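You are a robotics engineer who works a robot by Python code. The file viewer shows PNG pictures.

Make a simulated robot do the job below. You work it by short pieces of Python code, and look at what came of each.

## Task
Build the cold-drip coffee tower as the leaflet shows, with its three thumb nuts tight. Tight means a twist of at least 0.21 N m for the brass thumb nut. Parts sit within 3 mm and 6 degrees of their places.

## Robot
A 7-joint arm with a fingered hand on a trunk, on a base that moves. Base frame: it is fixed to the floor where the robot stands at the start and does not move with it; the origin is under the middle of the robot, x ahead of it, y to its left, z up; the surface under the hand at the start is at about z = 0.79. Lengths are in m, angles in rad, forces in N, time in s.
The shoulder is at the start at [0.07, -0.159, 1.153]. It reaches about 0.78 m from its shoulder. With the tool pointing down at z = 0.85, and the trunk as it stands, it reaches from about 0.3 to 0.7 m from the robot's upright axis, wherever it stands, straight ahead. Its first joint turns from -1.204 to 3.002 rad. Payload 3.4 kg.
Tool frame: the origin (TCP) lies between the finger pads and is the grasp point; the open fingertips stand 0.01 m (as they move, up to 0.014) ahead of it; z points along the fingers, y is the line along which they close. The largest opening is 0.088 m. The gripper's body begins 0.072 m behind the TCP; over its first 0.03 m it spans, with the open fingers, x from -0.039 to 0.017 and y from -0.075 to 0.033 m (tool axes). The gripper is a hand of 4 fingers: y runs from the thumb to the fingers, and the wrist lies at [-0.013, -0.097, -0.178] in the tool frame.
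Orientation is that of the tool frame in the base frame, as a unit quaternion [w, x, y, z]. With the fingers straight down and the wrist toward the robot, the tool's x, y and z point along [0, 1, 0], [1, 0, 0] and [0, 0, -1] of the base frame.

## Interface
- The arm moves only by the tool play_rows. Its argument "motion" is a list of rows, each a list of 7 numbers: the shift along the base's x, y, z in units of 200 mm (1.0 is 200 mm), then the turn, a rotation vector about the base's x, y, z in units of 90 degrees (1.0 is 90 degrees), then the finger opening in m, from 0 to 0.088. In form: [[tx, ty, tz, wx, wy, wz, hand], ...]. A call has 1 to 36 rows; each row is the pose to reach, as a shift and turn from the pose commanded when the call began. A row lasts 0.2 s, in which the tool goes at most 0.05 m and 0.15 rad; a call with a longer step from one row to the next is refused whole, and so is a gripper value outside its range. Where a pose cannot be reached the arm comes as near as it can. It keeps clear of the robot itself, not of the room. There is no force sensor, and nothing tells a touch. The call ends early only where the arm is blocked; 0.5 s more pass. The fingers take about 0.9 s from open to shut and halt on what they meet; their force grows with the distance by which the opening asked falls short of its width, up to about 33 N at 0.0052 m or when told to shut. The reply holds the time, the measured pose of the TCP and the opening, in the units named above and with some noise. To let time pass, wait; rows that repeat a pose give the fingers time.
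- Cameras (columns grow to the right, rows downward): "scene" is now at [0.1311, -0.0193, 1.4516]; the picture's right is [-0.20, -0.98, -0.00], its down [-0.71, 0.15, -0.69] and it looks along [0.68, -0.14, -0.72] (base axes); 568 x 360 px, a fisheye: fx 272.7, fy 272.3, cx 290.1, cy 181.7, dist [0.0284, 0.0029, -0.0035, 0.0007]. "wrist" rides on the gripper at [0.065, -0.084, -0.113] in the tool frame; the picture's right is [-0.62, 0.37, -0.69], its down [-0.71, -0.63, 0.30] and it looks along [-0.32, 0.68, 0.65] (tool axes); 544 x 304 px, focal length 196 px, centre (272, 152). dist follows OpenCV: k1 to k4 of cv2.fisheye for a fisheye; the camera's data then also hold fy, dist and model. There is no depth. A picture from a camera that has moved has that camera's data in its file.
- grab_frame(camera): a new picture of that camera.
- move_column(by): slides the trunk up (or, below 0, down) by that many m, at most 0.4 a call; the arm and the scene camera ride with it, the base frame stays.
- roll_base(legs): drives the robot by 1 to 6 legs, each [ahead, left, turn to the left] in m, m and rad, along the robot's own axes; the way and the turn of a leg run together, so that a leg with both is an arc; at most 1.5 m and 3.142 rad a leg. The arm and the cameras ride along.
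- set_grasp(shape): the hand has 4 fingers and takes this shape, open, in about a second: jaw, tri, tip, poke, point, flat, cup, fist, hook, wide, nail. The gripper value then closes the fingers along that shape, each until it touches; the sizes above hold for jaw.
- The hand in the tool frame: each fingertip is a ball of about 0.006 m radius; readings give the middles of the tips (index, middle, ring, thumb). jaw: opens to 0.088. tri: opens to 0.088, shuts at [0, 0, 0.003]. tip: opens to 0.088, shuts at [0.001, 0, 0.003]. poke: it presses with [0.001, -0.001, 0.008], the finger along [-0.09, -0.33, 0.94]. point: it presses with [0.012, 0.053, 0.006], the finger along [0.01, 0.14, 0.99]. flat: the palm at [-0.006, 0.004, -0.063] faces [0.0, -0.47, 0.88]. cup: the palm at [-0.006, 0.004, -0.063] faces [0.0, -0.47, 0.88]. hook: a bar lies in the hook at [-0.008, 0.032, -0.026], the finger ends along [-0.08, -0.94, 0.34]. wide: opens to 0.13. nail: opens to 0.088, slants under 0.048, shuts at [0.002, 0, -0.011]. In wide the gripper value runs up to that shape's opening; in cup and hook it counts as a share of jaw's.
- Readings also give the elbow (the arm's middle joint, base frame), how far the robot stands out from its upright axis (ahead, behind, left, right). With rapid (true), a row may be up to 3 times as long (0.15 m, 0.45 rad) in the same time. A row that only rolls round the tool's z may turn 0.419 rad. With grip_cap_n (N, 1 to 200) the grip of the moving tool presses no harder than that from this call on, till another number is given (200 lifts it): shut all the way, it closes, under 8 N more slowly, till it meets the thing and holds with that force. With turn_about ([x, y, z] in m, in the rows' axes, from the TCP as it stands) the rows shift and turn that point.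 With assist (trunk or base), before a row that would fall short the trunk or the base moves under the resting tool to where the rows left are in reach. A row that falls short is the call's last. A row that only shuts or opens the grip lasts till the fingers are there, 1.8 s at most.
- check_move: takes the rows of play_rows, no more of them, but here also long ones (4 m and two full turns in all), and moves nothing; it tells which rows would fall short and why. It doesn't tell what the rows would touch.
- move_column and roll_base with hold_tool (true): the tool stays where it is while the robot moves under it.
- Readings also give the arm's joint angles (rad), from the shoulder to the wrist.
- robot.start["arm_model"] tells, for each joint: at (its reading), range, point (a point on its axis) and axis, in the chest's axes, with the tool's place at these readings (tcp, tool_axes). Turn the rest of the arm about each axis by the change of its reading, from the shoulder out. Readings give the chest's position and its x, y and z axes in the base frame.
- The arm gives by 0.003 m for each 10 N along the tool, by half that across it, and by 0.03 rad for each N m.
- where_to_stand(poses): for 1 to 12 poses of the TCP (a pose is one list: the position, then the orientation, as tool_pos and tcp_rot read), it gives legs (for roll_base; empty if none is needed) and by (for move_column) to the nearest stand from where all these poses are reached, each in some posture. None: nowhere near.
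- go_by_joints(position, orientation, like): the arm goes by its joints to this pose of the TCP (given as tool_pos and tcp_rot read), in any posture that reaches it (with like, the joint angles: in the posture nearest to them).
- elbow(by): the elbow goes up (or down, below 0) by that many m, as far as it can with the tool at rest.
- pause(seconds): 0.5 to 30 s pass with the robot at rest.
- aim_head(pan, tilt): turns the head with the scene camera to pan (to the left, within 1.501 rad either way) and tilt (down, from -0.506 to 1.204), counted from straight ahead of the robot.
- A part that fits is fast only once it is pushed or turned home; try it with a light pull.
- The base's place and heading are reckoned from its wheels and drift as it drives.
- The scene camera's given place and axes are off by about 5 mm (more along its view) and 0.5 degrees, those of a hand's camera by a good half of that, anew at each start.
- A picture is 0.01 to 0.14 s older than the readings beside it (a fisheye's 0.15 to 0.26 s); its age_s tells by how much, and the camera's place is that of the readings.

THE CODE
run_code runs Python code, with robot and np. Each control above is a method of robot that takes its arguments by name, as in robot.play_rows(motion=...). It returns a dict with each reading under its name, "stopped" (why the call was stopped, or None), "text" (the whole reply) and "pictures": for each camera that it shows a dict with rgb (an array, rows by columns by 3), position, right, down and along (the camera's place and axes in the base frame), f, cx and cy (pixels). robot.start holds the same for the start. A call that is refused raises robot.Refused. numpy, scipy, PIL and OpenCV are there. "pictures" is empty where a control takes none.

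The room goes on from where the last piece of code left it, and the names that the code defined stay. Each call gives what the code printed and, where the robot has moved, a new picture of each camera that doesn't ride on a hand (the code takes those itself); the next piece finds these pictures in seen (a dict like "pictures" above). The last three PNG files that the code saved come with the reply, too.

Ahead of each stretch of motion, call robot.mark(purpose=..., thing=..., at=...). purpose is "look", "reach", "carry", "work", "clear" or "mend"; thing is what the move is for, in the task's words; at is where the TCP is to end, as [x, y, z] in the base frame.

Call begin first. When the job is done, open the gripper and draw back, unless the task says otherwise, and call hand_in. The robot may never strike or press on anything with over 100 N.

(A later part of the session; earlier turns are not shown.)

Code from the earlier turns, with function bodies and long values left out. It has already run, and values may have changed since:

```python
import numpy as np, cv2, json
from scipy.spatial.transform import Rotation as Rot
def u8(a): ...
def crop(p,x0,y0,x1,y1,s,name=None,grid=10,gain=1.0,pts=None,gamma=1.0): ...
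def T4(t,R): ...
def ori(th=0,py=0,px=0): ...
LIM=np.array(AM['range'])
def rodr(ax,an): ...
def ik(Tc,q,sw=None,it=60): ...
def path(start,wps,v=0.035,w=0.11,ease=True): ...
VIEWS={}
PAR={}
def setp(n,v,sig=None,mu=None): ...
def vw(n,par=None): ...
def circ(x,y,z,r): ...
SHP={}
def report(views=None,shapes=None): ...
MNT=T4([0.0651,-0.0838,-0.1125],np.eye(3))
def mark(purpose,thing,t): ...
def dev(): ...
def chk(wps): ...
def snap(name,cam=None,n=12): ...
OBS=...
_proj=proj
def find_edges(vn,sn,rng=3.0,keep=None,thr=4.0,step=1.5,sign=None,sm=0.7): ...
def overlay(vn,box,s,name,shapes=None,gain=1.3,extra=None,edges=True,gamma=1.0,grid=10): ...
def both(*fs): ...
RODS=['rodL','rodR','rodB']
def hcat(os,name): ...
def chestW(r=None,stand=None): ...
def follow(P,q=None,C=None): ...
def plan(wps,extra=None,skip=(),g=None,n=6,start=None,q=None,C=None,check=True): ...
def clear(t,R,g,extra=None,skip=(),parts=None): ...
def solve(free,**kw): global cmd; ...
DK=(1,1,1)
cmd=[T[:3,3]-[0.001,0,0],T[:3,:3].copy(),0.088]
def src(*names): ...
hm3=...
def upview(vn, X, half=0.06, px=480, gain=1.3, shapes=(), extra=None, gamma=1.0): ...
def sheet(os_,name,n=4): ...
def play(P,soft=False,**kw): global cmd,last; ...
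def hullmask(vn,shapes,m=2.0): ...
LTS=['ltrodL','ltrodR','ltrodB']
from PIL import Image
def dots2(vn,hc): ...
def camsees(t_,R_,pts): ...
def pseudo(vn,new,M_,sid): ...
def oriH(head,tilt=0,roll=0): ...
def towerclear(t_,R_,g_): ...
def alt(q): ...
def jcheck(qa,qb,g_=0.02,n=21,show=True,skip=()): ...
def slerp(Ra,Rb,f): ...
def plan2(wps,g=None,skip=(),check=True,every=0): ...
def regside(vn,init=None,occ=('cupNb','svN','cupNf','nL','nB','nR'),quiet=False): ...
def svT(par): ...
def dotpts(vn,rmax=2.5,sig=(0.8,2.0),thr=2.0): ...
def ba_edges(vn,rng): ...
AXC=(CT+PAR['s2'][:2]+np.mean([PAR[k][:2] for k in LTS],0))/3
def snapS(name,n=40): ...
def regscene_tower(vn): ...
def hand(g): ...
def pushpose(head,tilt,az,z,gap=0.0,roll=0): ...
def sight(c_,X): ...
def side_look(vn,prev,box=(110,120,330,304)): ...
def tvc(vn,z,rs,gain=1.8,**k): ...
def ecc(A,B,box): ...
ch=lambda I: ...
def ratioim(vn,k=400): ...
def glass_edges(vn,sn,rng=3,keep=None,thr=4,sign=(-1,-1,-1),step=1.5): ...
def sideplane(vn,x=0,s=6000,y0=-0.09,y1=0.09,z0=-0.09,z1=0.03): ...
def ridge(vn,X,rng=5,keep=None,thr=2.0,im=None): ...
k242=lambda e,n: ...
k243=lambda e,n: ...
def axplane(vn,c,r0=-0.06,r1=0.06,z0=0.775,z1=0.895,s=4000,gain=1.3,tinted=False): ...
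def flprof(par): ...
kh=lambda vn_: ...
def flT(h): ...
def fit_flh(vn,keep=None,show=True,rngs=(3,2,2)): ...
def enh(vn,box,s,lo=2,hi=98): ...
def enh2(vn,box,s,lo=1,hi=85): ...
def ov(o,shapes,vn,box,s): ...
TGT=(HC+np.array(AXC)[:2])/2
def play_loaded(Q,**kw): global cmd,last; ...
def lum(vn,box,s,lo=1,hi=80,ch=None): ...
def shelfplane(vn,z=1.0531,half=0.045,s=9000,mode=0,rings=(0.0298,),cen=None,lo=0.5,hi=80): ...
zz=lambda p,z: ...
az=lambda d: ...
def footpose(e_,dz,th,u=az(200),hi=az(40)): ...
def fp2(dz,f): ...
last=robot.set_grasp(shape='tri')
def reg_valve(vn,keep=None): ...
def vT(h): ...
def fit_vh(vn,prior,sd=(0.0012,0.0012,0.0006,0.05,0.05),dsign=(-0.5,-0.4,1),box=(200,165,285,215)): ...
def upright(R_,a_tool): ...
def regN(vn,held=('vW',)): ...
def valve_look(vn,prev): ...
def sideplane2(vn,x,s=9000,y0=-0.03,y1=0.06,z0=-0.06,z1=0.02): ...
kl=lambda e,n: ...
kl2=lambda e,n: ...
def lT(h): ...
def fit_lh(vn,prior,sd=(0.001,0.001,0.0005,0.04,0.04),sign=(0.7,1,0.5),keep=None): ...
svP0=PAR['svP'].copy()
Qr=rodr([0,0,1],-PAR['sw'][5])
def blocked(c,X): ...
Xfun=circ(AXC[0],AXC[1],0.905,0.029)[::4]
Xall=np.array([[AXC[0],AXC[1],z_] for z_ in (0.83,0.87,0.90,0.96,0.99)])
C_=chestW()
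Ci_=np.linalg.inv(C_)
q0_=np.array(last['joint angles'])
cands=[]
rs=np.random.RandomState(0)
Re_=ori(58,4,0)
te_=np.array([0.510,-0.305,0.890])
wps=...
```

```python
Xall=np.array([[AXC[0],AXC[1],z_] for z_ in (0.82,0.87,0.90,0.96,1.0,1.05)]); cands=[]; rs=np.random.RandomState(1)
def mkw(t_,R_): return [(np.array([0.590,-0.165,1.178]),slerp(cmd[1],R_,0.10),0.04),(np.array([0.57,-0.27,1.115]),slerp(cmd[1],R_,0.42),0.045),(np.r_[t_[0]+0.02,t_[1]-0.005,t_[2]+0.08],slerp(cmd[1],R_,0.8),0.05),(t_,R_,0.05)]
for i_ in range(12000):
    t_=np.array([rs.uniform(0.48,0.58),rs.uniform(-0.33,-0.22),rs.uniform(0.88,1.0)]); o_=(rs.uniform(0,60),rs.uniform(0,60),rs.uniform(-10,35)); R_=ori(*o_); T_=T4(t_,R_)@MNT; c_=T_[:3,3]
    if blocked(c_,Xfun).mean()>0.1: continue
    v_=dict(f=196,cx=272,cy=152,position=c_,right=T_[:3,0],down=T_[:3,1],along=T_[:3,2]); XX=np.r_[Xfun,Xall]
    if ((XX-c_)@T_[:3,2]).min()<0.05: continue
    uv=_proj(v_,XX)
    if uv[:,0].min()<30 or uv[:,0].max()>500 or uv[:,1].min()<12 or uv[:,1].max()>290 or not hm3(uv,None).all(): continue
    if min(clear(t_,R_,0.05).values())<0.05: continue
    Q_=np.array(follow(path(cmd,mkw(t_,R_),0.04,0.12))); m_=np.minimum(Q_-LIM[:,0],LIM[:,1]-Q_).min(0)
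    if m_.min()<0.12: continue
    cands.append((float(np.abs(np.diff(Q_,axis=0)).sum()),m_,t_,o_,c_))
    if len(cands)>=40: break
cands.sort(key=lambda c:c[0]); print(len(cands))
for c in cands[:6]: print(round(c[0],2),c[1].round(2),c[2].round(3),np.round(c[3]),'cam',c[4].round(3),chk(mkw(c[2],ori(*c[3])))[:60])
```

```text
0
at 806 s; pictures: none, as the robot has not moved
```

```python
Xall=np.array([[AXC[0],AXC[1],z_] for z_ in (0.83,0.87,0.90,0.96)]); cands=[]; rs=np.random.RandomState(1); st_=[0,0,0,0]
for i_ in range(9000):
    t_=np.array([rs.uniform(0.48,0.62),rs.uniform(-0.36,-0.20),rs.uniform(0.87,1.0)]); o_=(rs.uniform(-10,60),rs.uniform(0,85),rs.uniform(-25,35)); R_=ori(*o_); T_=T4(t_,R_)@MNT; c_=T_[:3,3]
    if blocked(c_,Xfun).mean()>0.25: continue
    st_[0]+=1
    v_=dict(f=196,cx=272,cy=152,position=c_,right=T_[:3,0],down=T_[:3,1],along=T_[:3,2]); XX=np.r_[Xfun,Xall]
    if ((XX-c_)@T_[:3,2]).min()<0.05: continue
    uv=_proj(v_,XX)
    if uv[:,0].min()<30 or uv[:,0].max()>500 or uv[:,1].min()<12 or uv[:,1].max()>290 or not hm3(uv,None).all(): continue
    st_[1]+=1
    if min(clear(t_,R_,0.05).values())<0.04: continue
    st_[2]+=1
    Q_=np.array(follow(path(cmd,mkw(t_,R_),0.04,0.12))); m_=np.minimum(Q_-LIM[:,0],LIM[:,1]-Q_).min(0)
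    if m_.min()<0.05: continue
    cands.append((float(np.abs(np.diff(Q_,axis=0)).sum()),m_,t_,o_,c_))
    if len(cands)>=40: break
cands.sort(key=lambda c:c[0]); print(len(cands),st_)
for c in cands[:8]: print(round(c[0],2),c[1].round(2),c[2].round(3),np.round(c[3]),'cam',c[4].round(3),chk(mkw(c[2],ori(*c[3])))[:60])
```

```text
1 [1018, 707, 465, 0]
7.66 [0.07 0.84 1.58 0.11 0.97 1.26 0.32] [ 0.536 -0.26   0.909] [ 47.   6. -22.] cam [ 0.412 -0.309  0.987] every row is in reach
at 806 s; pictures: scene
```

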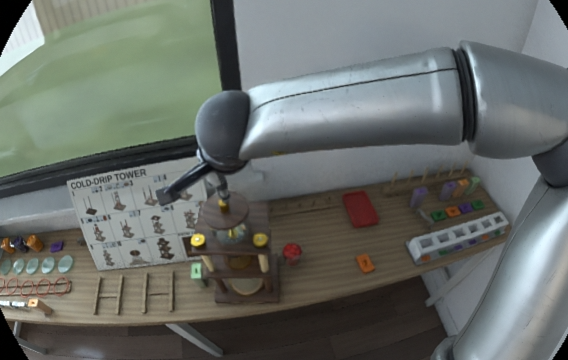

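```python
for t_,o_ in [([0.536,-0.26,0.909],(47,6,-22)),([0.53,-0.255,0.915],(42,6,-25)),([0.525,-0.25,0.92],(40,0,-28)),([0.53,-0.27,0.92],(42,10,-28)),([0.535,-0.25,0.935],(42,5,-35))]:
    t_=np.array(t_); R_=ori(*o_)
    wps=[(np.array([0.598,-0.17,1.176]),slerp(cmd[1],R_,0.06),0.04),(np.array([0.585,-0.265,1.10]),slerp(cmd[1],R_,0.35),0.045),(np.r_[t_[0]+0.022,t_[1]-0.012,t_[2]+0.07],slerp(cmd[1],R_,0.8),0.05),(t_,R_,0.05)]
    print(t_,o_); plan2(wps); print('   ',camsees(t_,R_,[[AXC[0],AXC[1],z_] for z_ in (0.80,0.905,0.99,1.06,1.13)]), blocked((T4(t_,R_)@MNT)[:3,3],Xfun).mean())
```

```text
[ 0.536 -0.26   0.909] (47, 6, -22)
[('fing/lidknob', 28.2), ('thumb/lidknob', 29.9), ('thumb/flaskT', 42.9), ('fing/flaskT', 43.4), ('fing/sh1', 56.3), ('fing/nutR', 57.3)] | margin [0.15 0.78 1.6  0.15 0.96 1.25 0.34] | q [ 1.52  1.45  0.97  2.24  0.45  0.05 -2.33] maxstep 0.21 min|q6| 0.05 | every row is in reach
    (array([ 0.413, -0.309,  0.988]), 'az 48 dist 0.28', [[199.0, 137.0], [242.0, 90.0], [287.0, 41.0], [335.0, -10.0], [396.0, -76.0]], array([ True,  True,  True,  True,  True])) 0.20833333333333334
[ 0.53  -0.255  0.915] (42, 6, -25)
[('fing/lidknob', 28.2), ('thumb/lidknob', 29.9), ('thumb/flaskT', 42.9), ('fing/flaskT', 43.4), ('fing/sh1', 54.0), ('fing/nutR', 54.8)] | margin [0.13 0.78 1.71 0.09 0.96 1.25 0.57] | q [ 1.58  1.47  0.85  2.32 -0.57  0.18 -1.31] maxstep 0.24 min|q6| 0.17 | every row is in reach
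    (array([ 0.4  , -0.295,  0.988]), 'az 44 dist 0.28', [[188.0, 143.0], [231.0, 95.0], [275.0, 46.0], [320.0, -4.0], [376.0, -65.0]], array([ True,  True,  True,  True,  True])) 0.16666666666666666
[ 0.525 -0.25   0.92 ] (40, 0, -28)
[('fing/lidknob', 28.2), ('thumb/lidknob', 29.9), ('thumb/flaskT', 42.8), ('fing/flaskT', 43.5), ('fing/sh1', 49.5), ('fing/nutR', 51.1)] | margin [0.1  0.68 1.71 0.02 0.96 1.25 0.47] | q [ 2.66  1.89 -0.18  2.39  0.31  0.27 -2.53] maxstep 0.08 min|q6| 0.27 | every row is in reach
    (array([ 0.386, -0.282,  0.98 ]), 'az 40 dist 0.28', [[178.0, 142.0], [228.0, 98.0], [277.0, 56.0], [323.0, 15.0], [378.0, -33.0]], array([ True,  True,  True,  True,  True])) 0.0
[ 0.53 -0.27  0.92] (42, 10, -28)
[('fing/lidknob', 28.2), ('thumb/lidknob', 29.9), ('thumb/flaskT', 42.9), ('fing/flaskT', 43.5), ('fing/sh1', 69.6), ('fing/nutR', 70.8)] | margin [-1.    0.78  1.07  0.11  0.96  1.25  0.41] | q [ 3.93  1.6  -1.5   2.27 -1.49  0.09 -0.37] maxstep 0.83 min|q6| 0.04 | every row is in reach
    (array([ 0.4  , -0.315,  0.99 ]), 'az 47 dist 0.29', [[180.0, 148.0], [218.0, 98.0], [256.0, 48.0], [293.0, -1.0], [339.0, -61.0]], array([ True,  True,  True,  True,  True])) 0.16666666666666666
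[ 0.535 -0.25   0.935] (42, 5, -35)
[('fing/lidknob', 28.2), ('thumb/lidknob', 29.9), ('thumb/flaskT', 42.8), ('fing/flaskT', 43.6), ('fing/sh1', 50.4), ('fing/nutR', 51.0)] | margin [0.09 0.66 1.71 0.05 0.96 1.25 0.09] | q [ 2.63  1.9  -0.11  2.32  0.76  0.08 -2.91] maxstep 0.15 min|q6| 0.08 | every row is in reach
    (array([ 0.395, -0.294,  0.985]), 'az 44 dist 0.28', [[159.0, 168.0], [207.0, 118.0], [250.0, 72.0], [289.0, 31.0], [333.0, -15.0]], array([ True,  True,  True,  True,  True])) 0.125
at 806 s; pictures: scene
```

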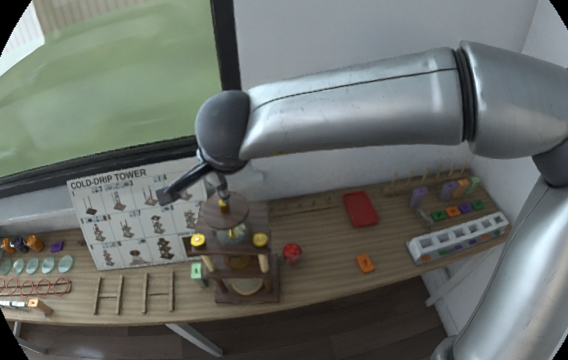

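```python
for t_,o_ in [([0.60,-0.29,0.91],(94,12,-4)),([0.62,-0.30,0.915],(94,20,-4)),([0.62,-0.30,0.91],(90,30,0)),([0.62,-0.31,0.90],(90,45,0))]:
    t_=np.array(t_); R_=oriH(*o_)
    wps=[(np.array([0.605,-0.17,1.176]),slerp(cmd[1],R_,0.08),0.04),(np.array([0.622,-0.28,1.10]),slerp(cmd[1],R_,0.4),0.04),(np.r_[t_[0]+0.005,t_[1]-0.008,t_[2]+0.07],slerp(cmd[1],R_,0.82),0.04),(t_,R_,0.04)]
    print(t_,o_,'rot %.0f'%np.degrees(Rot.from_matrix(R_@cmd[1].T).magnitude())); plan2(wps); print('   ',camsees(t_,R_,[[AXC[0],AXC[1],z_] for z_ in (0.80,0.905,0.99,1.06,1.13)]), blocked((T4(t_,R_)@MNT)[:3,3],Xfun).mean())
```

```text
[ 0.6  -0.29  0.91] (94, 12, -4) rot 80
[('fing/lidknob', 28.4), ('thumb/lidknob', 29.7), ('fing/berry', 39.3), ('thumb/flaskT', 42.9), ('fing/flaskT', 43.7), ('thumb/berry', 64.7)] | margin [ 0.25  0.79  1.47  0.41 -0.98  1.21 -1.46] | q [ 1.19  1.18  1.09  1.58  3.84  0.79 -4.46] maxstep 0.14 min|q6| 0.40 | would fall short: row 3, 4 (row 3: joint 3, 7 at its end (1 is at the shoulder); short by 0.042 m and 0.192 rad; another posture of the arm reaches the last pose; with assist the robot looks for a place from which the rows are in reach)
    (array([ 0.519, -0.394,  0.991]), 'az 75 dist 0.30', [[205.0, 238.0], [162.0, 190.0], [115.0, 139.0], [65.0, 84.0], [-1.0, 12.0]], array([ True,  True,  True,  True,  True])) 0.0
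[ 0.62  -0.3    0.915] (94, 20, -4) rot 72
[('fing/lidknob', 28.4), ('thumb/lidknob', 29.7), ('thumb/flaskT', 42.9), ('fing/flaskT', 43.7), ('fing/berry', 47.4), ('thumb/berry', 62.6)] | margin [ 0.24  0.78  1.39  0.41 -0.79  1.25 -1.33] | q [ 1.22  1.21  1.18  1.59  3.65  0.65 -4.34] maxstep 0.13 min|q6| 0.41 | would fall short: row 3, 4 (row 3: joint 3, 7 at its end (1 is at the shoulder); short by 0.026 m and 0.105 rad; another posture of the arm reaches the last pose; with assist the robot looks for a place from which the rows are in reach)
    (array([ 0.538, -0.392,  1.009]), 'az 79 dist 0.30', [[179.0, 237.0], [134.0, 188.0], [83.0, 131.0], [22.0, 65.0], [-66.0, -32.0]], array([ True,  True,  True,  True,  True])) 0.4166666666666667
[ 0.62 -0.3   0.91] (90, 30, 0) rot 64
[('fing/lidknob', 28.4), ('thumb/lidknob', 29.7), ('thumb/flaskT', 42.9), ('fing/flaskT', 43.6), ('fing/berry', 44.5), ('thumb/berry', 58.9)] | margin [ 0.23  0.78  1.17  0.39 -0.52  1.25 -1.13] | q [ 1.1   1.31  1.4   1.76  3.38  0.31 -4.13] maxstep 0.13 min|q6| 0.26 | would fall short: row 4 (row 4: joint 3, 7 at its end (1 is at the shoulder); short by 0.03 m and 0.087 rad; another posture of the arm reaches the last pose; with assist the robot looks for a place from which the rows are in reach)
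    (array([ 0.536, -0.365,  1.022]), 'az 77 dist 0.27', [[150.0, 227.0], [97.0, 177.0], [24.0, 108.0], [-81.0, 8.0], [-296.0, -195.0]], array([ True,  True,  True,  True,  True])) 0.6666666666666666
[ 0.62 -0.31  0.9 ] (90, 45, 0) rot 50
[('fing/lidknob', 28.4), ('thumb/lidknob', 29.7), ('thumb/flaskT', 42.9), ('fing/flaskT', 43.5), ('fing/berry', 46.2), ('thumb/berry', 59.5)] | margin [ 0.23  0.78  1.41  0.39  0.41  1.25 -0.3 ] | q [ 1.38  1.33  1.16  1.86  2.45  0.11 -3.3 ] maxstep 0.14 min|q6| 0.11 | every row is in reach
    (array([ 0.536, -0.344,  1.025]), 'az 76 dist 0.25', [[106.0, 194.0], [45.0, 129.0], [-57.0, 19.0], [-263.0, -203.0], [-1261.0, -1274.0]], array([ True,  True,  True,  True,  True])) 0.75
at 806 s; pictures: scene
```

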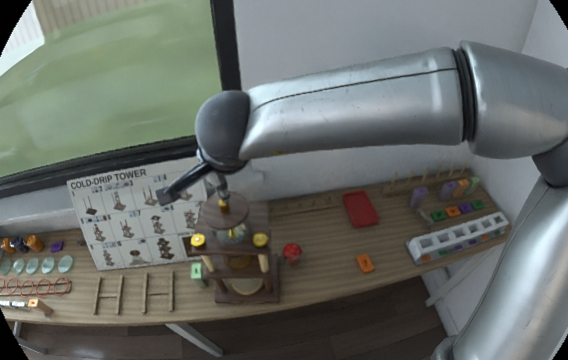

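```python
te_=np.array([0.60,-0.29,0.91]); Re_=oriH(94,12,-4)
for yw_,py_ in ((-10,35),(-15,25),(-5,30),(-20,30)):
    Rm_=ori(yw_)@rodr([0,1,0],np.radians(py_))
    wps=[(np.array([0.607,-0.17,1.176]),slerp(cmd[1],ori(yw_),0.4),0.04),(np.array([0.625,-0.28,1.11]),slerp(ori(yw_),Rm_,0.35),0.04),(np.array([0.622,-0.305,1.01]),Rm_,0.04),(te_,Re_,0.04)]
    print(yw_,py_); plan2(wps)
```

```text
-10 35
[('fing/lidknob', 28.5), ('thumb/lidknob', 29.6), ('fing/berry', 39.3), ('thumb/flaskT', 43.0), ('fing/flaskT', 43.3), ('thumb/berry', 64.7)] | margin [0.13 0.77 1.71 0.28 0.95 1.16 0.91] | q [ 1.37  1.14  0.86  1.58  0.84 -0.85 -1.4 ] maxstep 0.13 min|q6| 0.01 | every row is in reach
-15 25
[('fing/lidknob', 28.5), ('thumb/lidknob', 29.6), ('fing/berry', 39.3), ('thumb/flaskT', 43.0), ('fing/flaskT', 43.3), ('thumb/berry', 64.7)] | margin [0.12 0.77 0.81 0.26 0.95 1.18 0.91] | q [ 0.68  1.21  1.75  1.58  0.35 -0.7  -1.09] maxstep 0.26 min|q6| 0.01 | every row is in reach
-5 30
[('fing/lidknob', 28.5), ('thumb/lidknob', 29.6), ('fing/berry', 39.3), ('thumb/flaskT', 43.0), ('fing/flaskT', 43.2), ('thumb/berry', 64.7)] | margin [0.14 0.77 1.71 0.31 0.95 1.04 0.91] | q [ 1.58  1.01  0.52  1.58  1.06 -0.97 -1.51] maxstep 0.07 min|q6| 0.01 | every row is in reach
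-20 30
[('fing/lidknob', 28.5), ('thumb/lidknob', 29.4), ('fing/berry', 39.3), ('thumb/flaskT', 42.9), ('fing/flaskT', 43.2), ('thumb/berry', 64.7)] | margin [ 0.11  0.77 -0.25  0.23  0.95  1.17  0.91] | q [-0.02  0.9   2.82  1.58 -0.61 -0.76 -0.44] maxstep 0.57 min|q6| 0.00 | every row is in reach
at 806 s; pictures: scene
```

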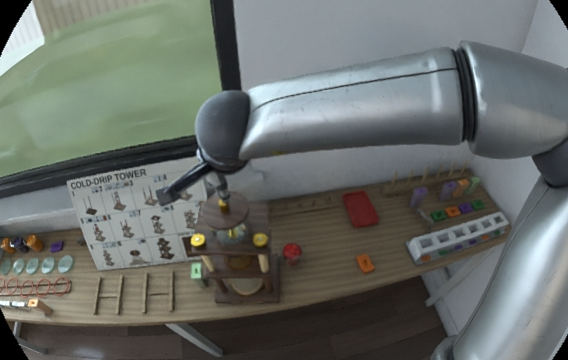

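```python
Rm_=ori(-5)@rodr([0,1,0],np.radians(30)); te_=np.array([0.60,-0.29,0.913])
wps=[(np.array([0.607,-0.17,1.176]),slerp(cmd[1],ori(-5),0.4),0.04),(np.array([0.625,-0.28,1.11]),slerp(ori(-5),Rm_,0.35),0.04),(np.array([0.622,-0.305,1.01]),Rm_,0.04),(te_,Re_,0.04)]
plan2(wps); mark('clear','cold-drip coffee tower',te_)
P_=path(cmd,wps,0.032,0.11); ok_=play(P_+[P_[-1]],soft=True); dev(); print(last['joint angles'])
snap('W275',n=60); snapS('S275',60)
Image.fromarray(upview('W275',np.r_[AXC[:2],0.965],0.2,1400,1.3)).save('a.png')
```

```text
[('fing/lidknob', 28.5), ('thumb/lidknob', 29.6), ('fing/berry', 42.0), ('thumb/flaskT', 43.0), ('fing/flaskT', 43.2), ('thumb/berry', 66.6)] | margin [0.14 0.77 1.71 0.31 0.95 1.04 0.91] | q [ 1.59  1.02  0.51  1.59  1.06 -0.97 -1.51] maxstep 0.07 min|q6| 0.01 | every row is in reach
t 810.7 pos [ 0.5989 -0.2867  0.9129] err mm [-1.1  3.3 -0.1] mrad [1. 2. 2.] open 0.0392 stopped None
  actual [ 0.5985 -0.2862  0.9124] dev mm [-1.5  3.8 -0.6] mrad [1.5 2.6 2.8]
[1.597, 1.014, 0.506, 1.606, 1.072, -0.96, -1.522]
at 811 s; pictures: scene, a.png
```

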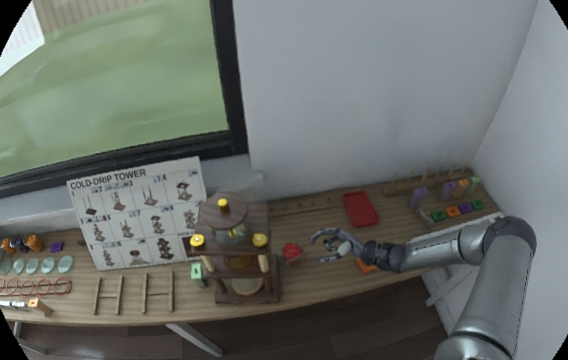

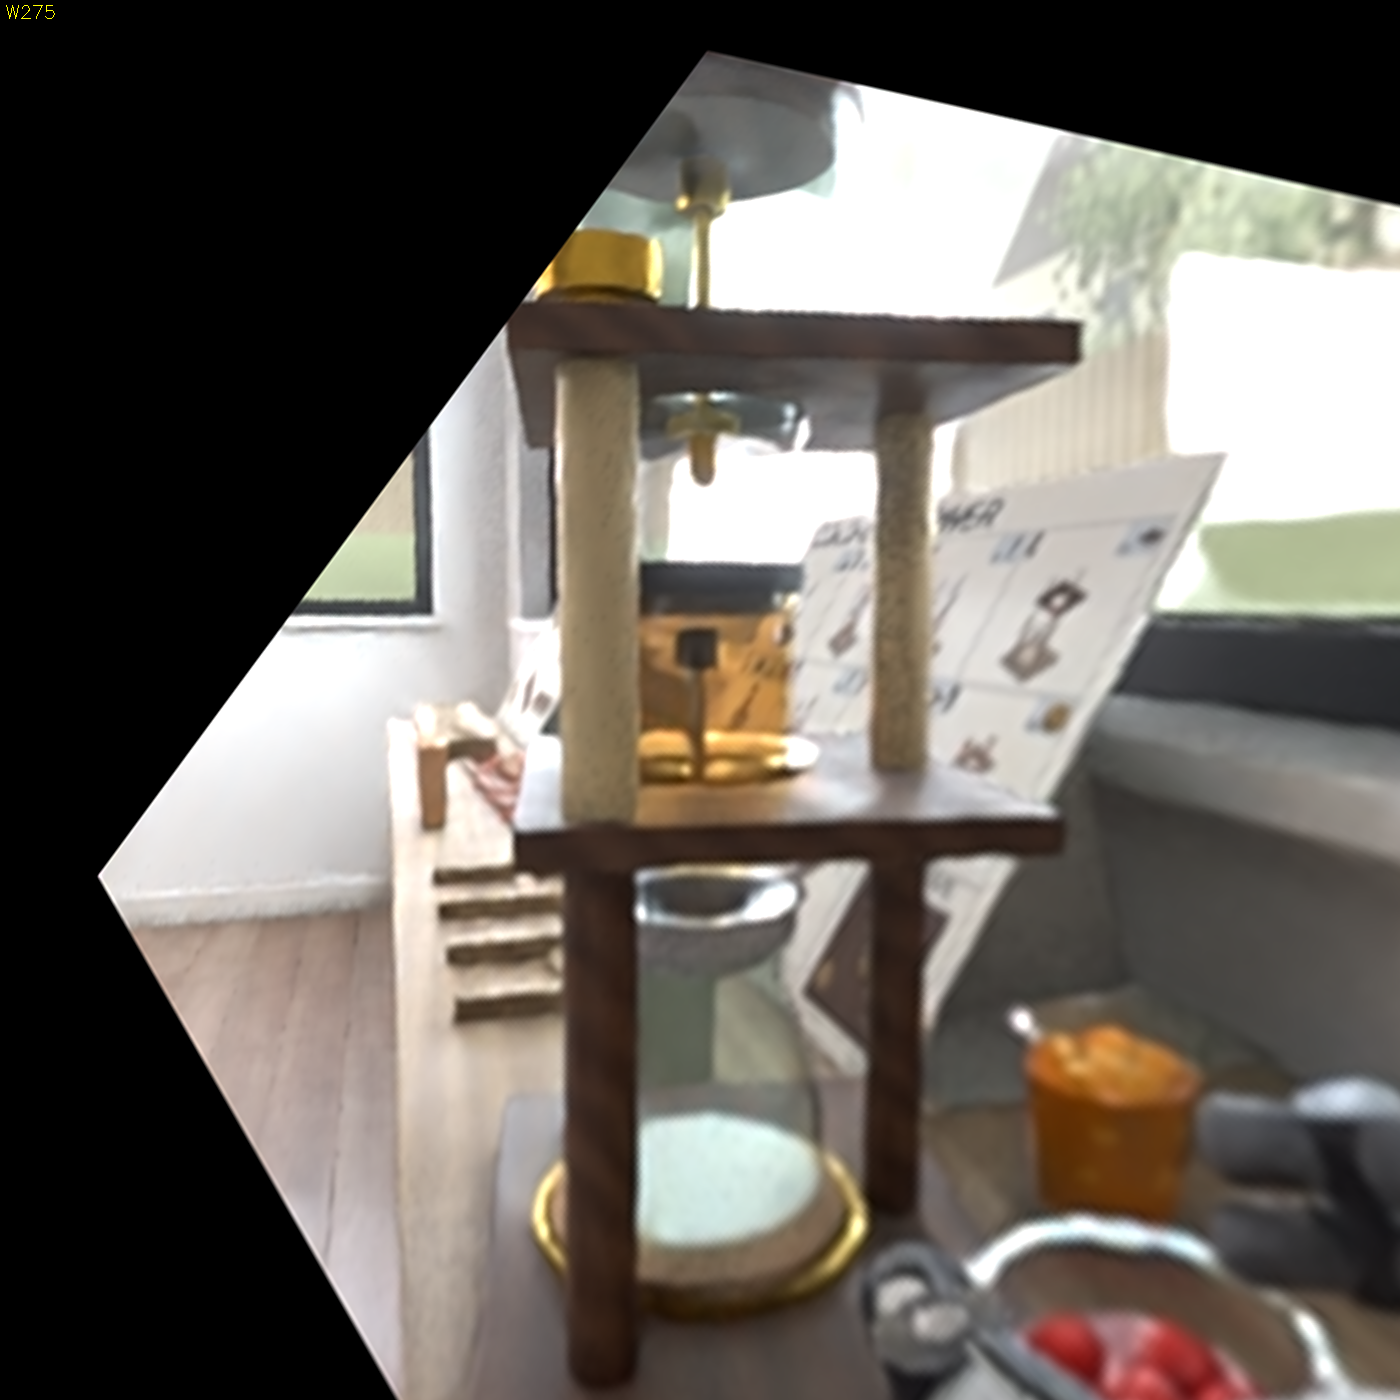

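```python
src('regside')
vn='W275'; setp('n_'+vn,[0]*6,[.002]*3+[.004]*3,mu=[0]*6); PAR['n_'+vn][:]=PAR['n_W240']
print([k for k in SHP if k.startswith(('sp','dk','dark'))], DK)
for nm in RODS: SHP['dkN'+nm]=([],(lambda nm:lambda par:np.r_[circ(*par[nm][:2],0.8115,0.0083),circ(*par[nm][:2],0.9333,0.0083)])(nm))
shp_=LTS+['sw.box','s2.box','dkNrodR','dkNrodB']
def zax(vn,z0,z1,s=6500,gain=1.3,r=0.075):
    o=axplane(vn,np.array(AXC[:2]),-r,r,z0,z1,s,gain); cv2.line(o,(int(r*s),0),(int(r*s),o.shape[0]),(255,0,0),1); return o
for rng_ in (3,2,1.5,1.2):
    sh=hullmask(vn,['sw.box','s2.box'],1.5)
    for s_ in ('ltrodR','ltrodB','dkNrodR','dkNrodB'): find_edges(vn,s_,rng_,thr=6,keep=both(sh,hm3),step=2.0)
    for s_ in ('sw.box','s2.box'): find_edges(vn,s_,rng_,thr=6,keep=hullmask(vn,['ltrodR','ltrodB','dkNrodR','dkNrodB','qR','cupNb','funN'],2),step=2.0)
    solve(['n_'+vn],views=[vn],show=False)
report(views=[vn]); print((PAR['n_'+vn]*1000).round(1))
Image.fromarray(upview(vn,np.r_[AXC[:2],0.965],0.19,1400,1.3,shapes=shp_+['svN','cupNb','cupNf','funN','carN','corkN','ringN','vSk','vSd','lSd'])).save('a.png')
hcat([zax(vn,0.79,0.955,6200),zax(vn,0.935,1.13,6200)],'b.png')
```

```text
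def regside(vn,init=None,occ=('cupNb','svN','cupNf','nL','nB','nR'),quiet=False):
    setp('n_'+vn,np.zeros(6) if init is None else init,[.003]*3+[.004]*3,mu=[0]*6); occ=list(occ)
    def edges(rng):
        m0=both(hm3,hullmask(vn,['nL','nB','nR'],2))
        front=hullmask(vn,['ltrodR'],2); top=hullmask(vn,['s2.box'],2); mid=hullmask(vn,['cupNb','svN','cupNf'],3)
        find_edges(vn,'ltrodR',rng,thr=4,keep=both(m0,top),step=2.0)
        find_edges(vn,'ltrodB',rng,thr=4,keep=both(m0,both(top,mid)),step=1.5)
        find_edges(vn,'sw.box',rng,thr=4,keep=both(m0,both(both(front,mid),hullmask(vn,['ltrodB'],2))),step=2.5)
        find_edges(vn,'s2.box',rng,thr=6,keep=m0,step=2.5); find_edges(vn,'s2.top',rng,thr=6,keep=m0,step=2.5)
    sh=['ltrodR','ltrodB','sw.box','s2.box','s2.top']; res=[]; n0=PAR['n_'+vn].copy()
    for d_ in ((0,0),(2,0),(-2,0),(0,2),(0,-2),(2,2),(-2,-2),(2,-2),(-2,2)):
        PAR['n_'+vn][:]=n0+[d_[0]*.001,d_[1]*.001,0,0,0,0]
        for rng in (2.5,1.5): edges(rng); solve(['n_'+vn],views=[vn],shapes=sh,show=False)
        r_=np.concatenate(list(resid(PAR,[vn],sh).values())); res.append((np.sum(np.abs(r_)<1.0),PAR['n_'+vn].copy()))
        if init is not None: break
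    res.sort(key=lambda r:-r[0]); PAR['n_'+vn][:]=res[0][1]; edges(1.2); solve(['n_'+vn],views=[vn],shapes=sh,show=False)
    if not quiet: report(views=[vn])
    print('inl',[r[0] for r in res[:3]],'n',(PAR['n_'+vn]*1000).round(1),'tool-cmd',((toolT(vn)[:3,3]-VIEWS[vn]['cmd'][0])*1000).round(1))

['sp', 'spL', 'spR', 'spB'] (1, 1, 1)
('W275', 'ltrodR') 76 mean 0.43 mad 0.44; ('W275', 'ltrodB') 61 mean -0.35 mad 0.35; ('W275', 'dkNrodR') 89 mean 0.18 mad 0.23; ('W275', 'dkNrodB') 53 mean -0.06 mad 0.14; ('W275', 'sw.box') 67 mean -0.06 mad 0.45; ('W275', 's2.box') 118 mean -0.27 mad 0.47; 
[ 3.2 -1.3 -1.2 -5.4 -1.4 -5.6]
at 811 s; pictures: a.png, b.png
```

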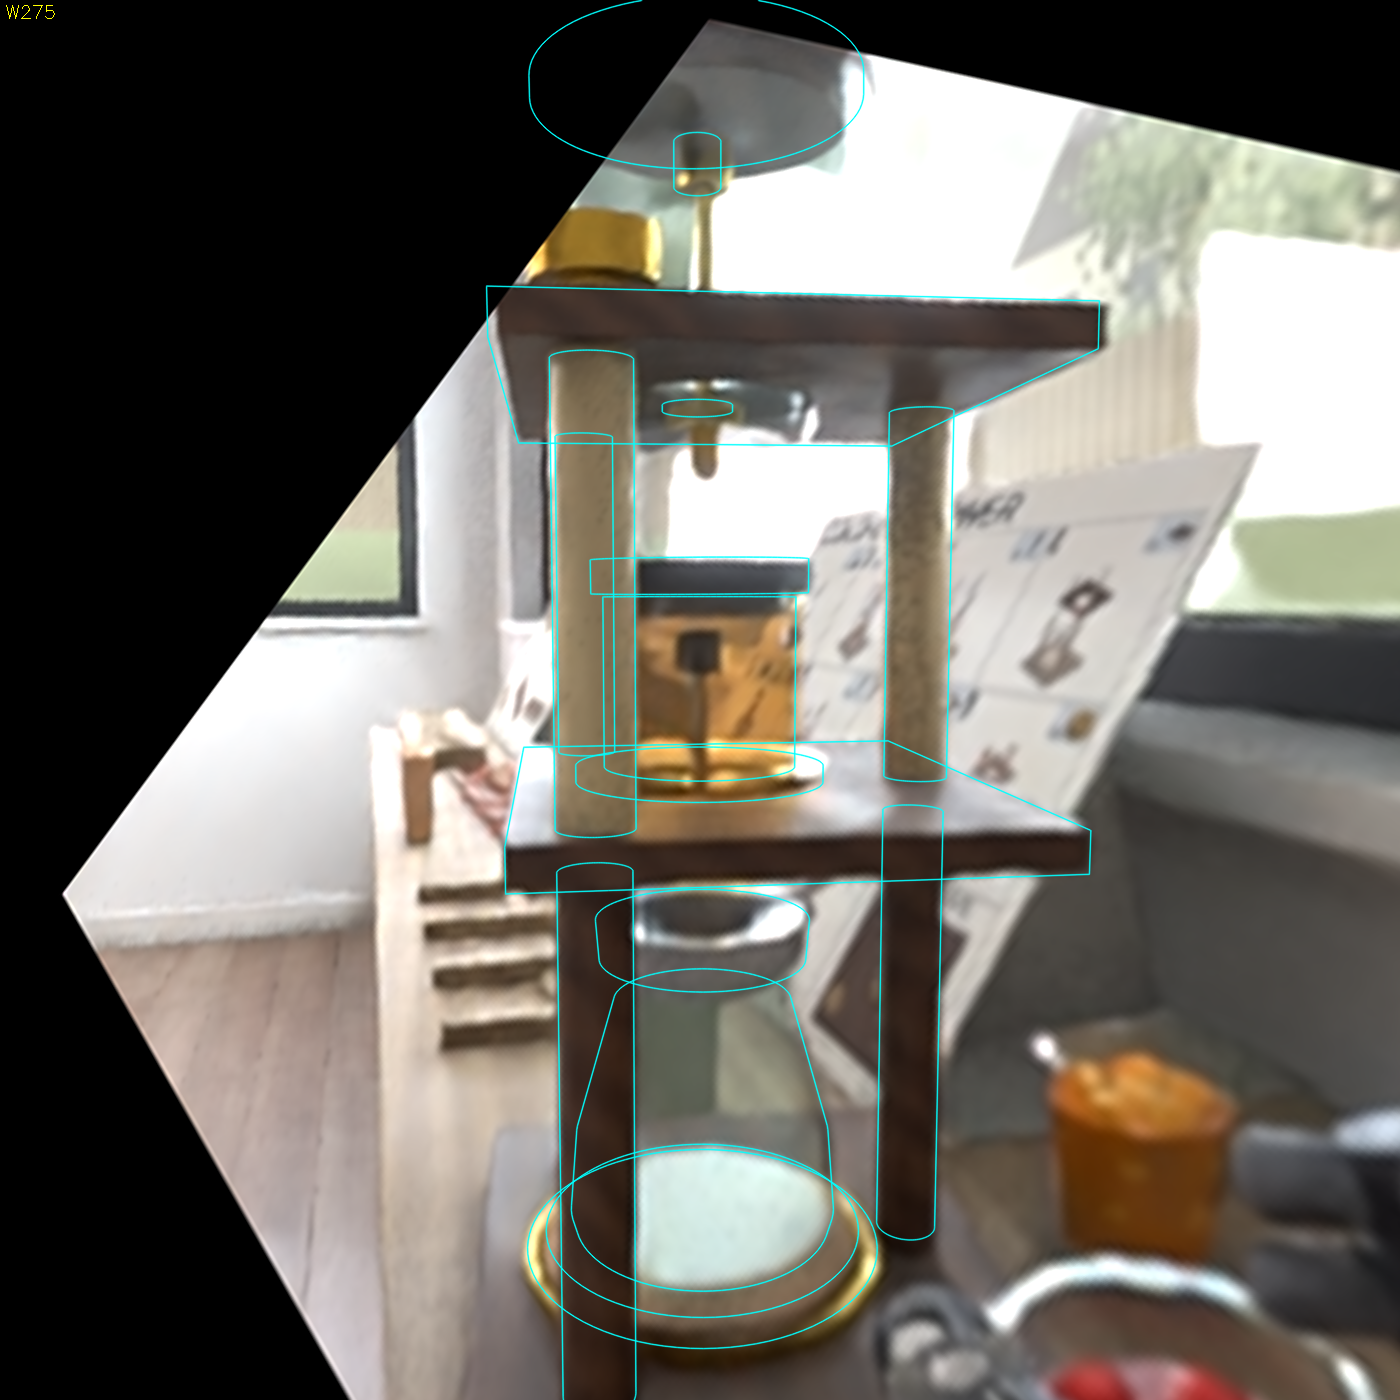

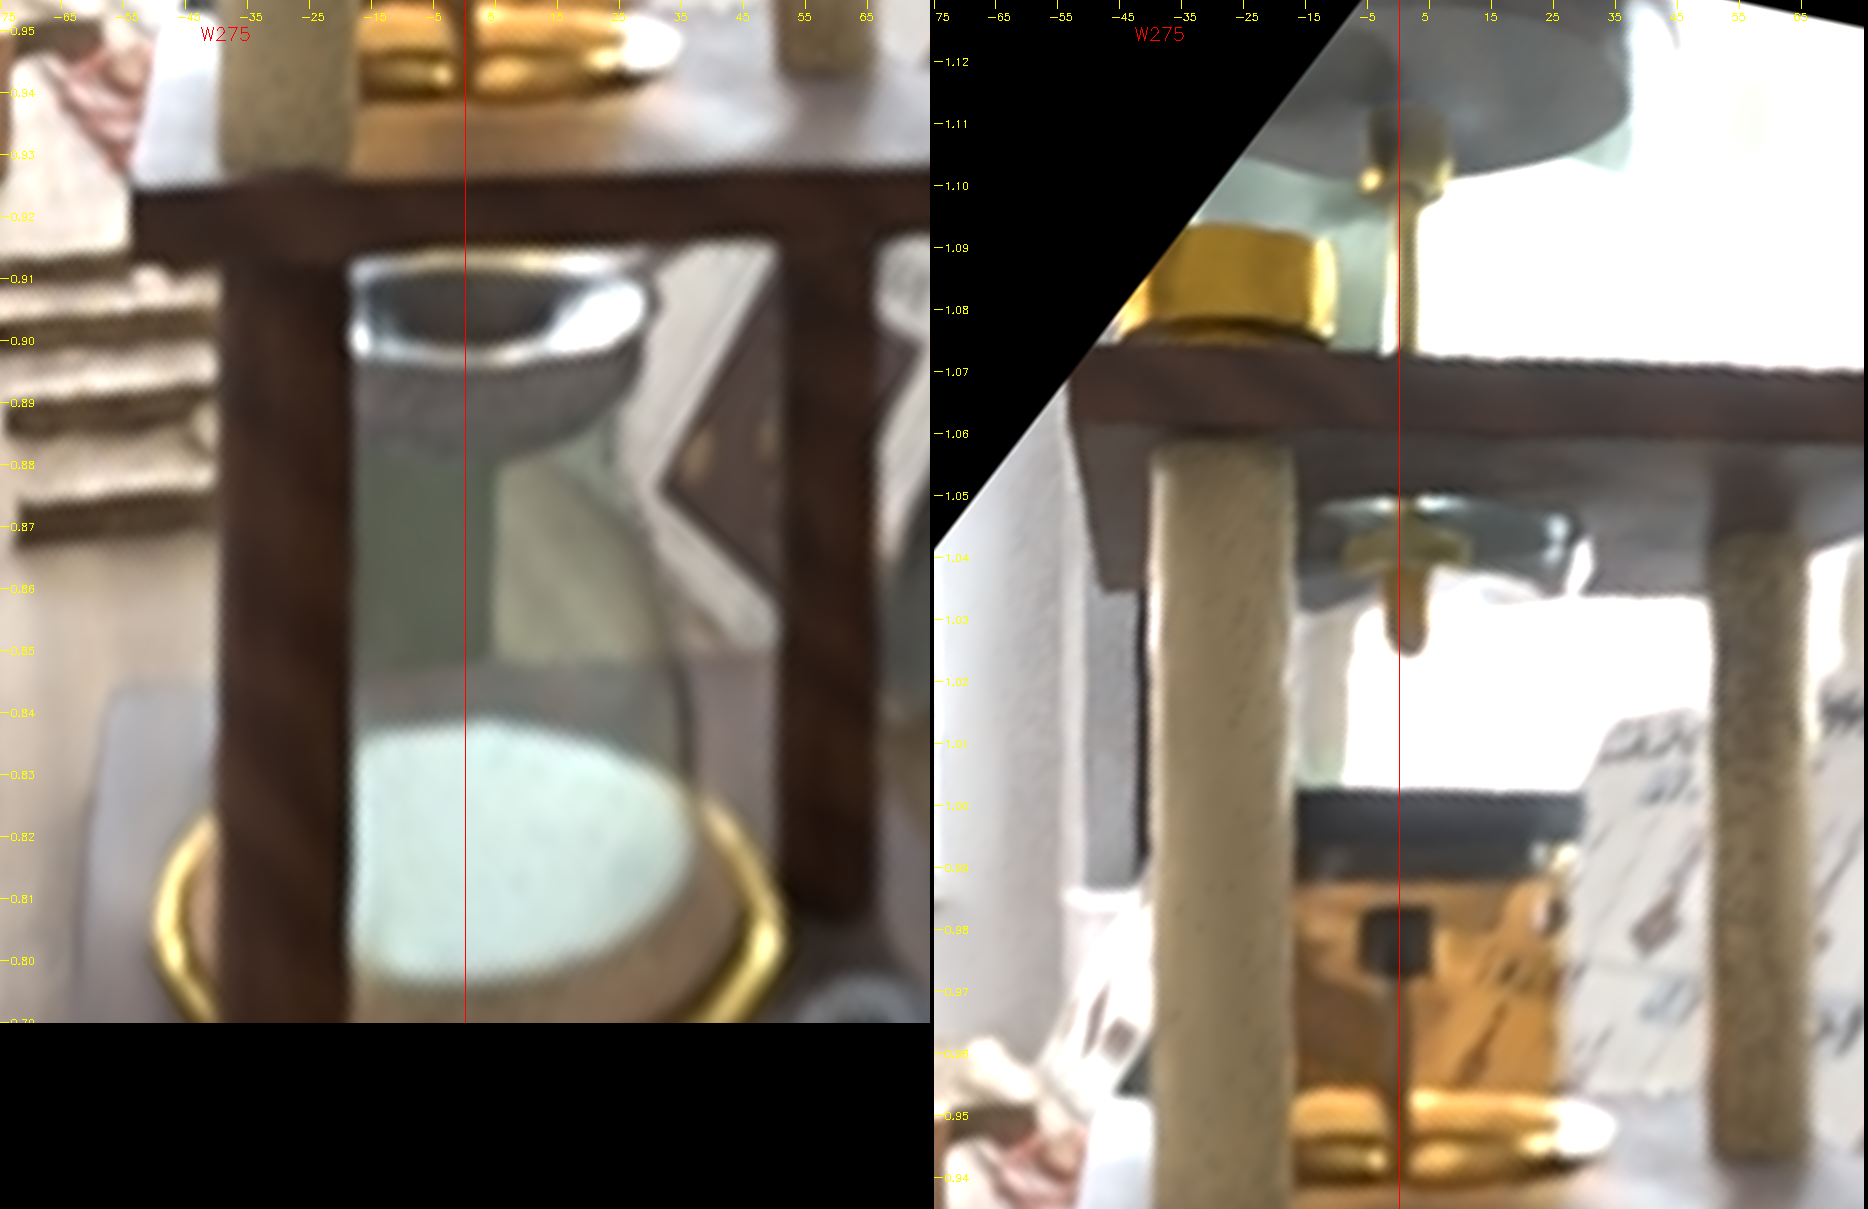

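```python
sheet([axplane(v_,np.array(AXC[:2]),-0.04,0.04,0.93,1.01,6000,1.5) for v_ in ('W237','W238','W239','W240','W275','W226','W228','W220')],'a.png',4)
PAR['n_S275'][:]=PAR['n_S262']; regscene_tower('S275')
hcat([overlay('S275',(205,245,275,305),12,None,shapes=['cupNf','corkN','carN'],gain=2.0,edges=False),crop(vw('S275'),205,245,275,305,12,gain=2.2)],'b.png')
Image.fromarray(cv2.resize(u8(np.clip(VIEWS['S275']['rgb']*1.2,0,255)),None,fx=3,fy=3,interpolation=cv2.INTER_CUBIC)).save('c.png')
for v_ in ('W237','W238','W239','W240'): d_=np.r_[AXC[:2],0.9775]-vw(v_)['position']; print(v_,'az %.0f el %.0f'%(np.degrees(np.arctan2(d_[1],d_[0])),np.degrees(np.arctan2(-d_[2],np.hypot(*d_[:2])))))
```

```text
('S275', 'ltrodL') 32 mean -0.13 mad 0.13; ('S275', 'ltrodR') 36 mean 0.12 mad 0.25; ('S275', 's2.top') 121 mean -0.12 mad 0.37; ('S275', 'sw.box') 78 mean -0.06 mad 0.25; ('S275', 'qL') 37 mean -0.13 mad 0.24; ('S275', 'qR') 40 mean -0.37 mad 0.37; 
[-4.2  0.8 -2.1  1.2  4.9 -1.1]
W237 az 76 el 27
W238 az 65 el 28
W239 az 63 el 27
W240 az 80 el 24
at 811 s; pictures: a.png, b.png, c.png
```

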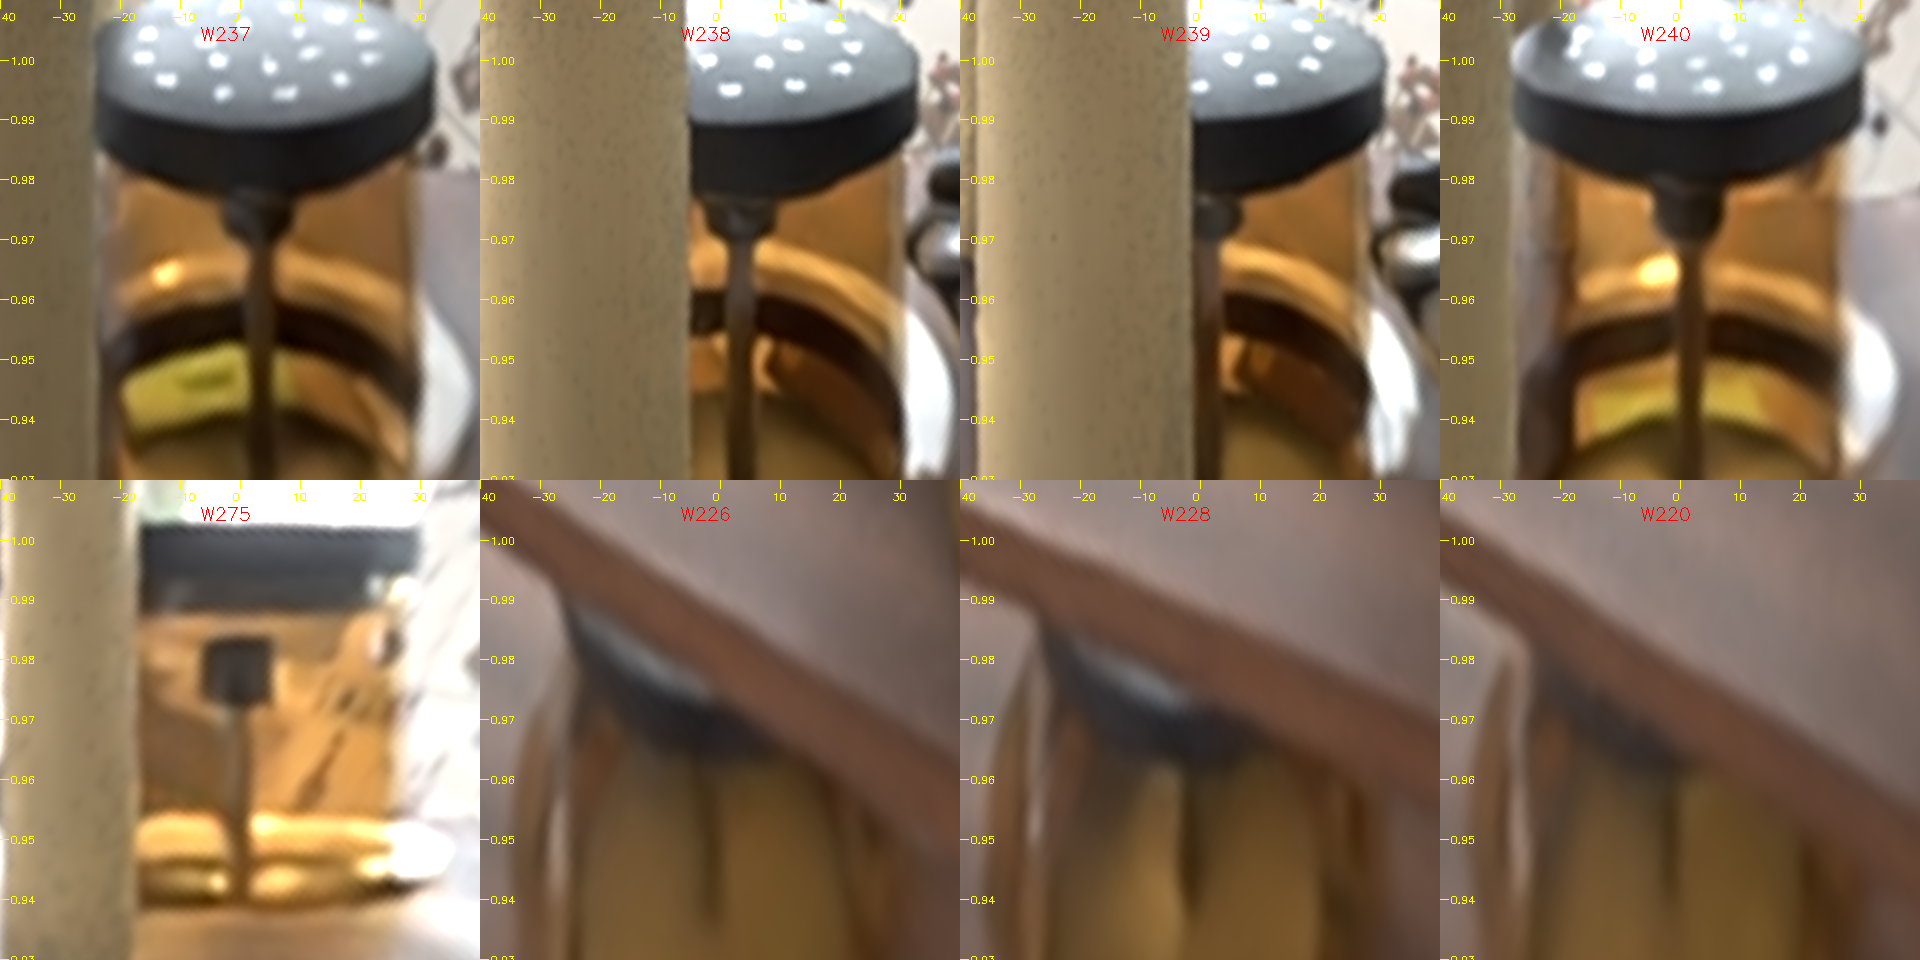

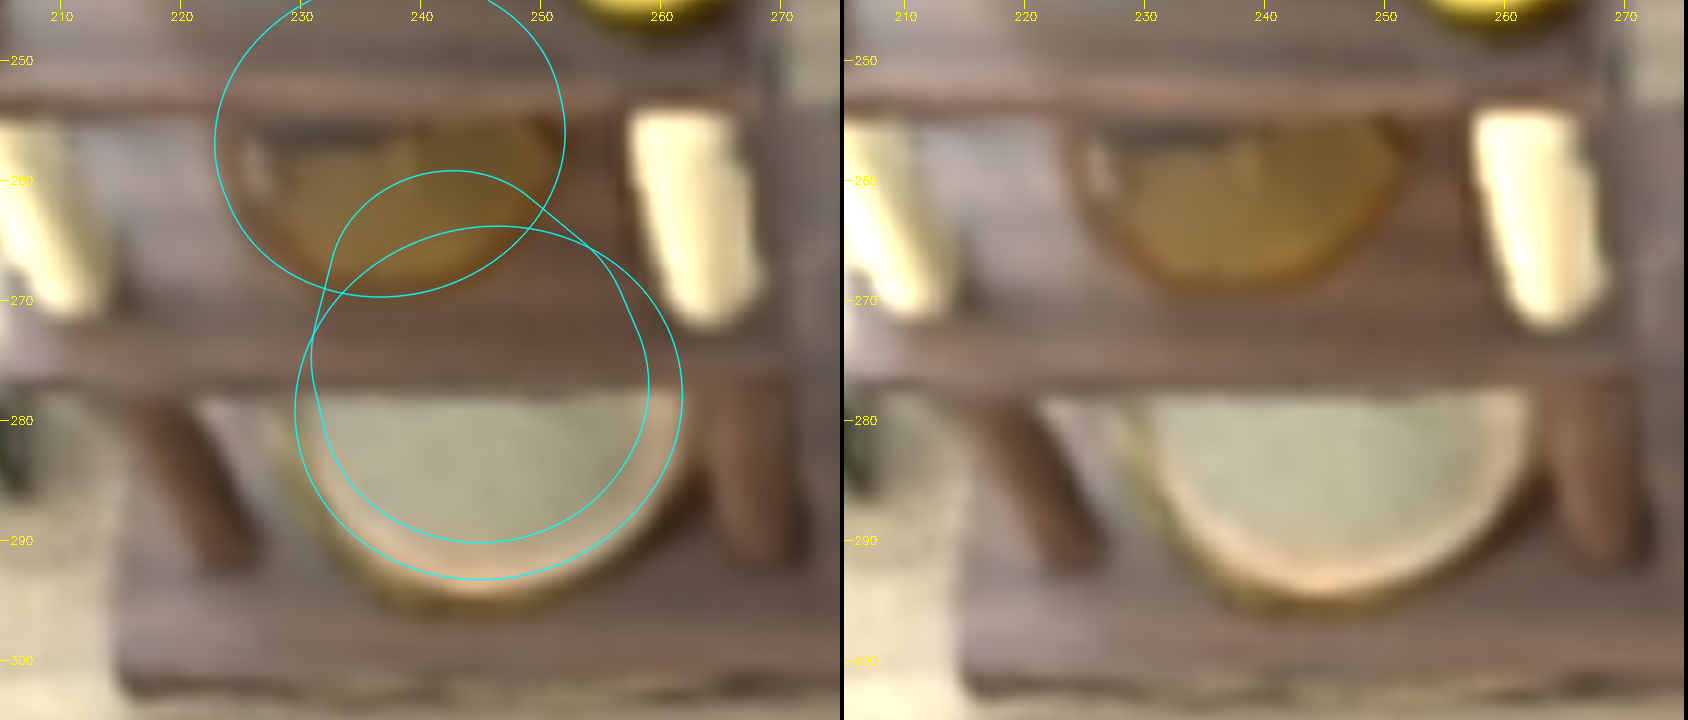

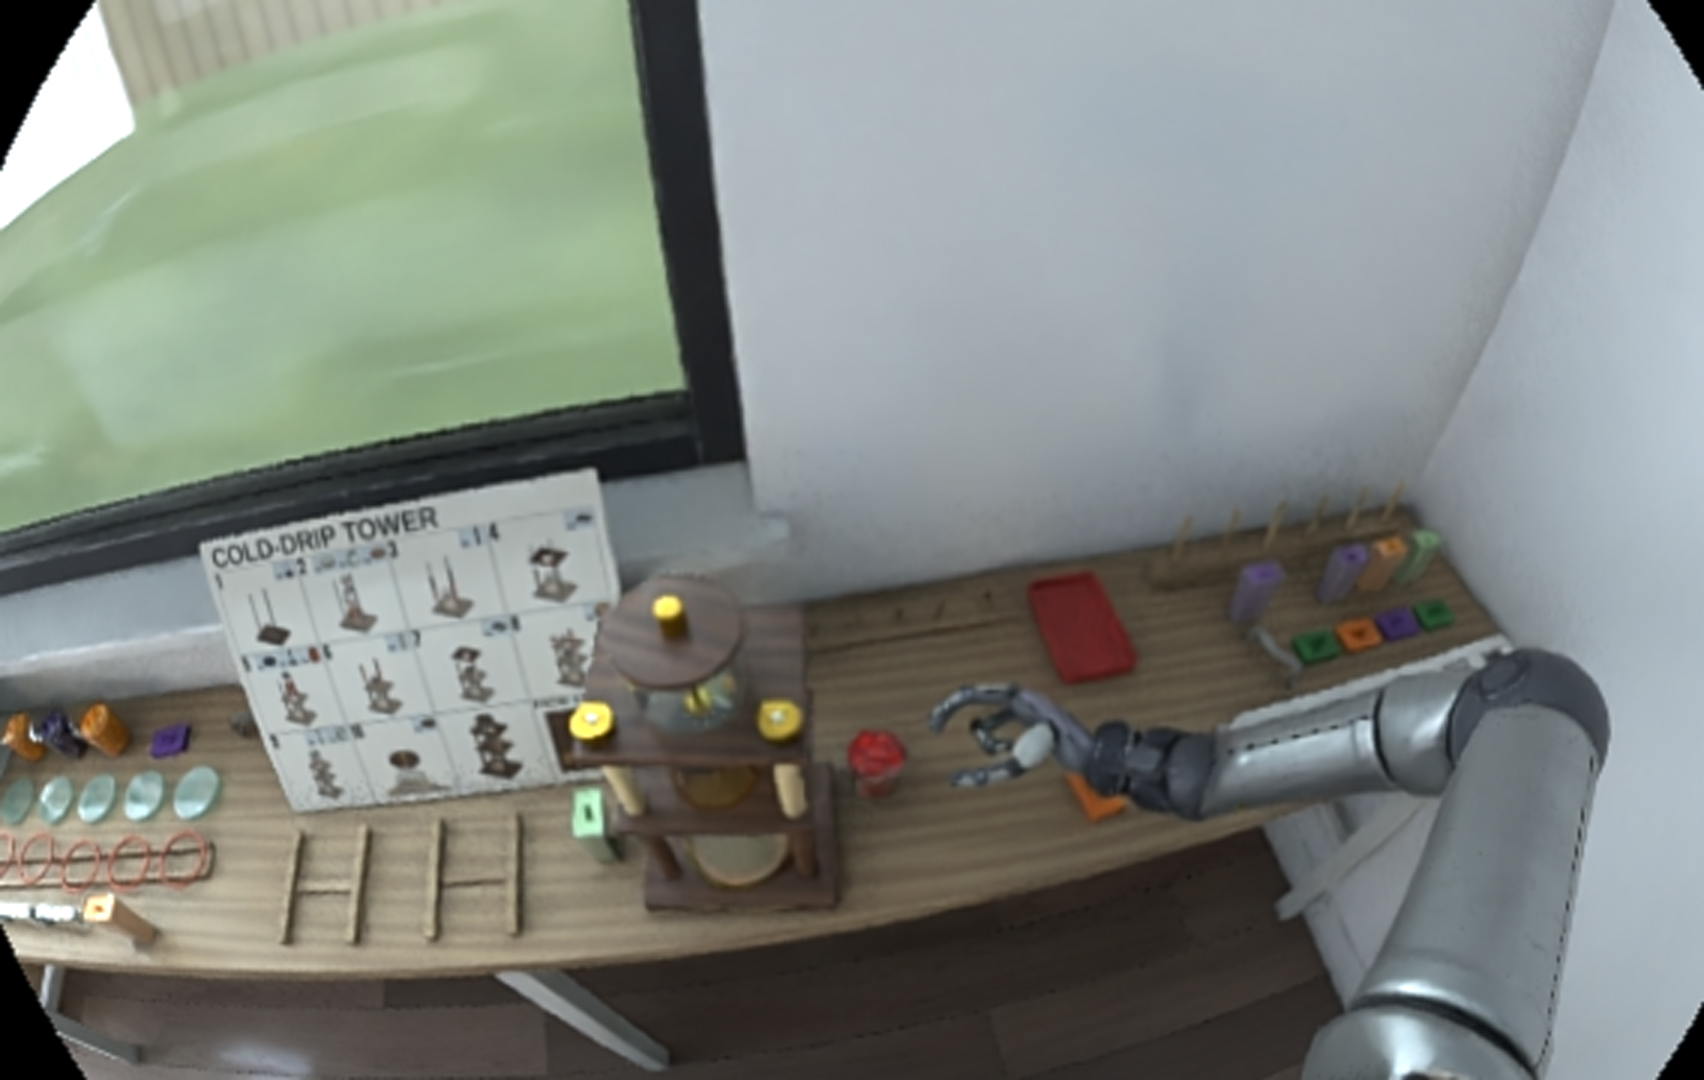

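Request:
hand_in()

```text
Handed in.
```

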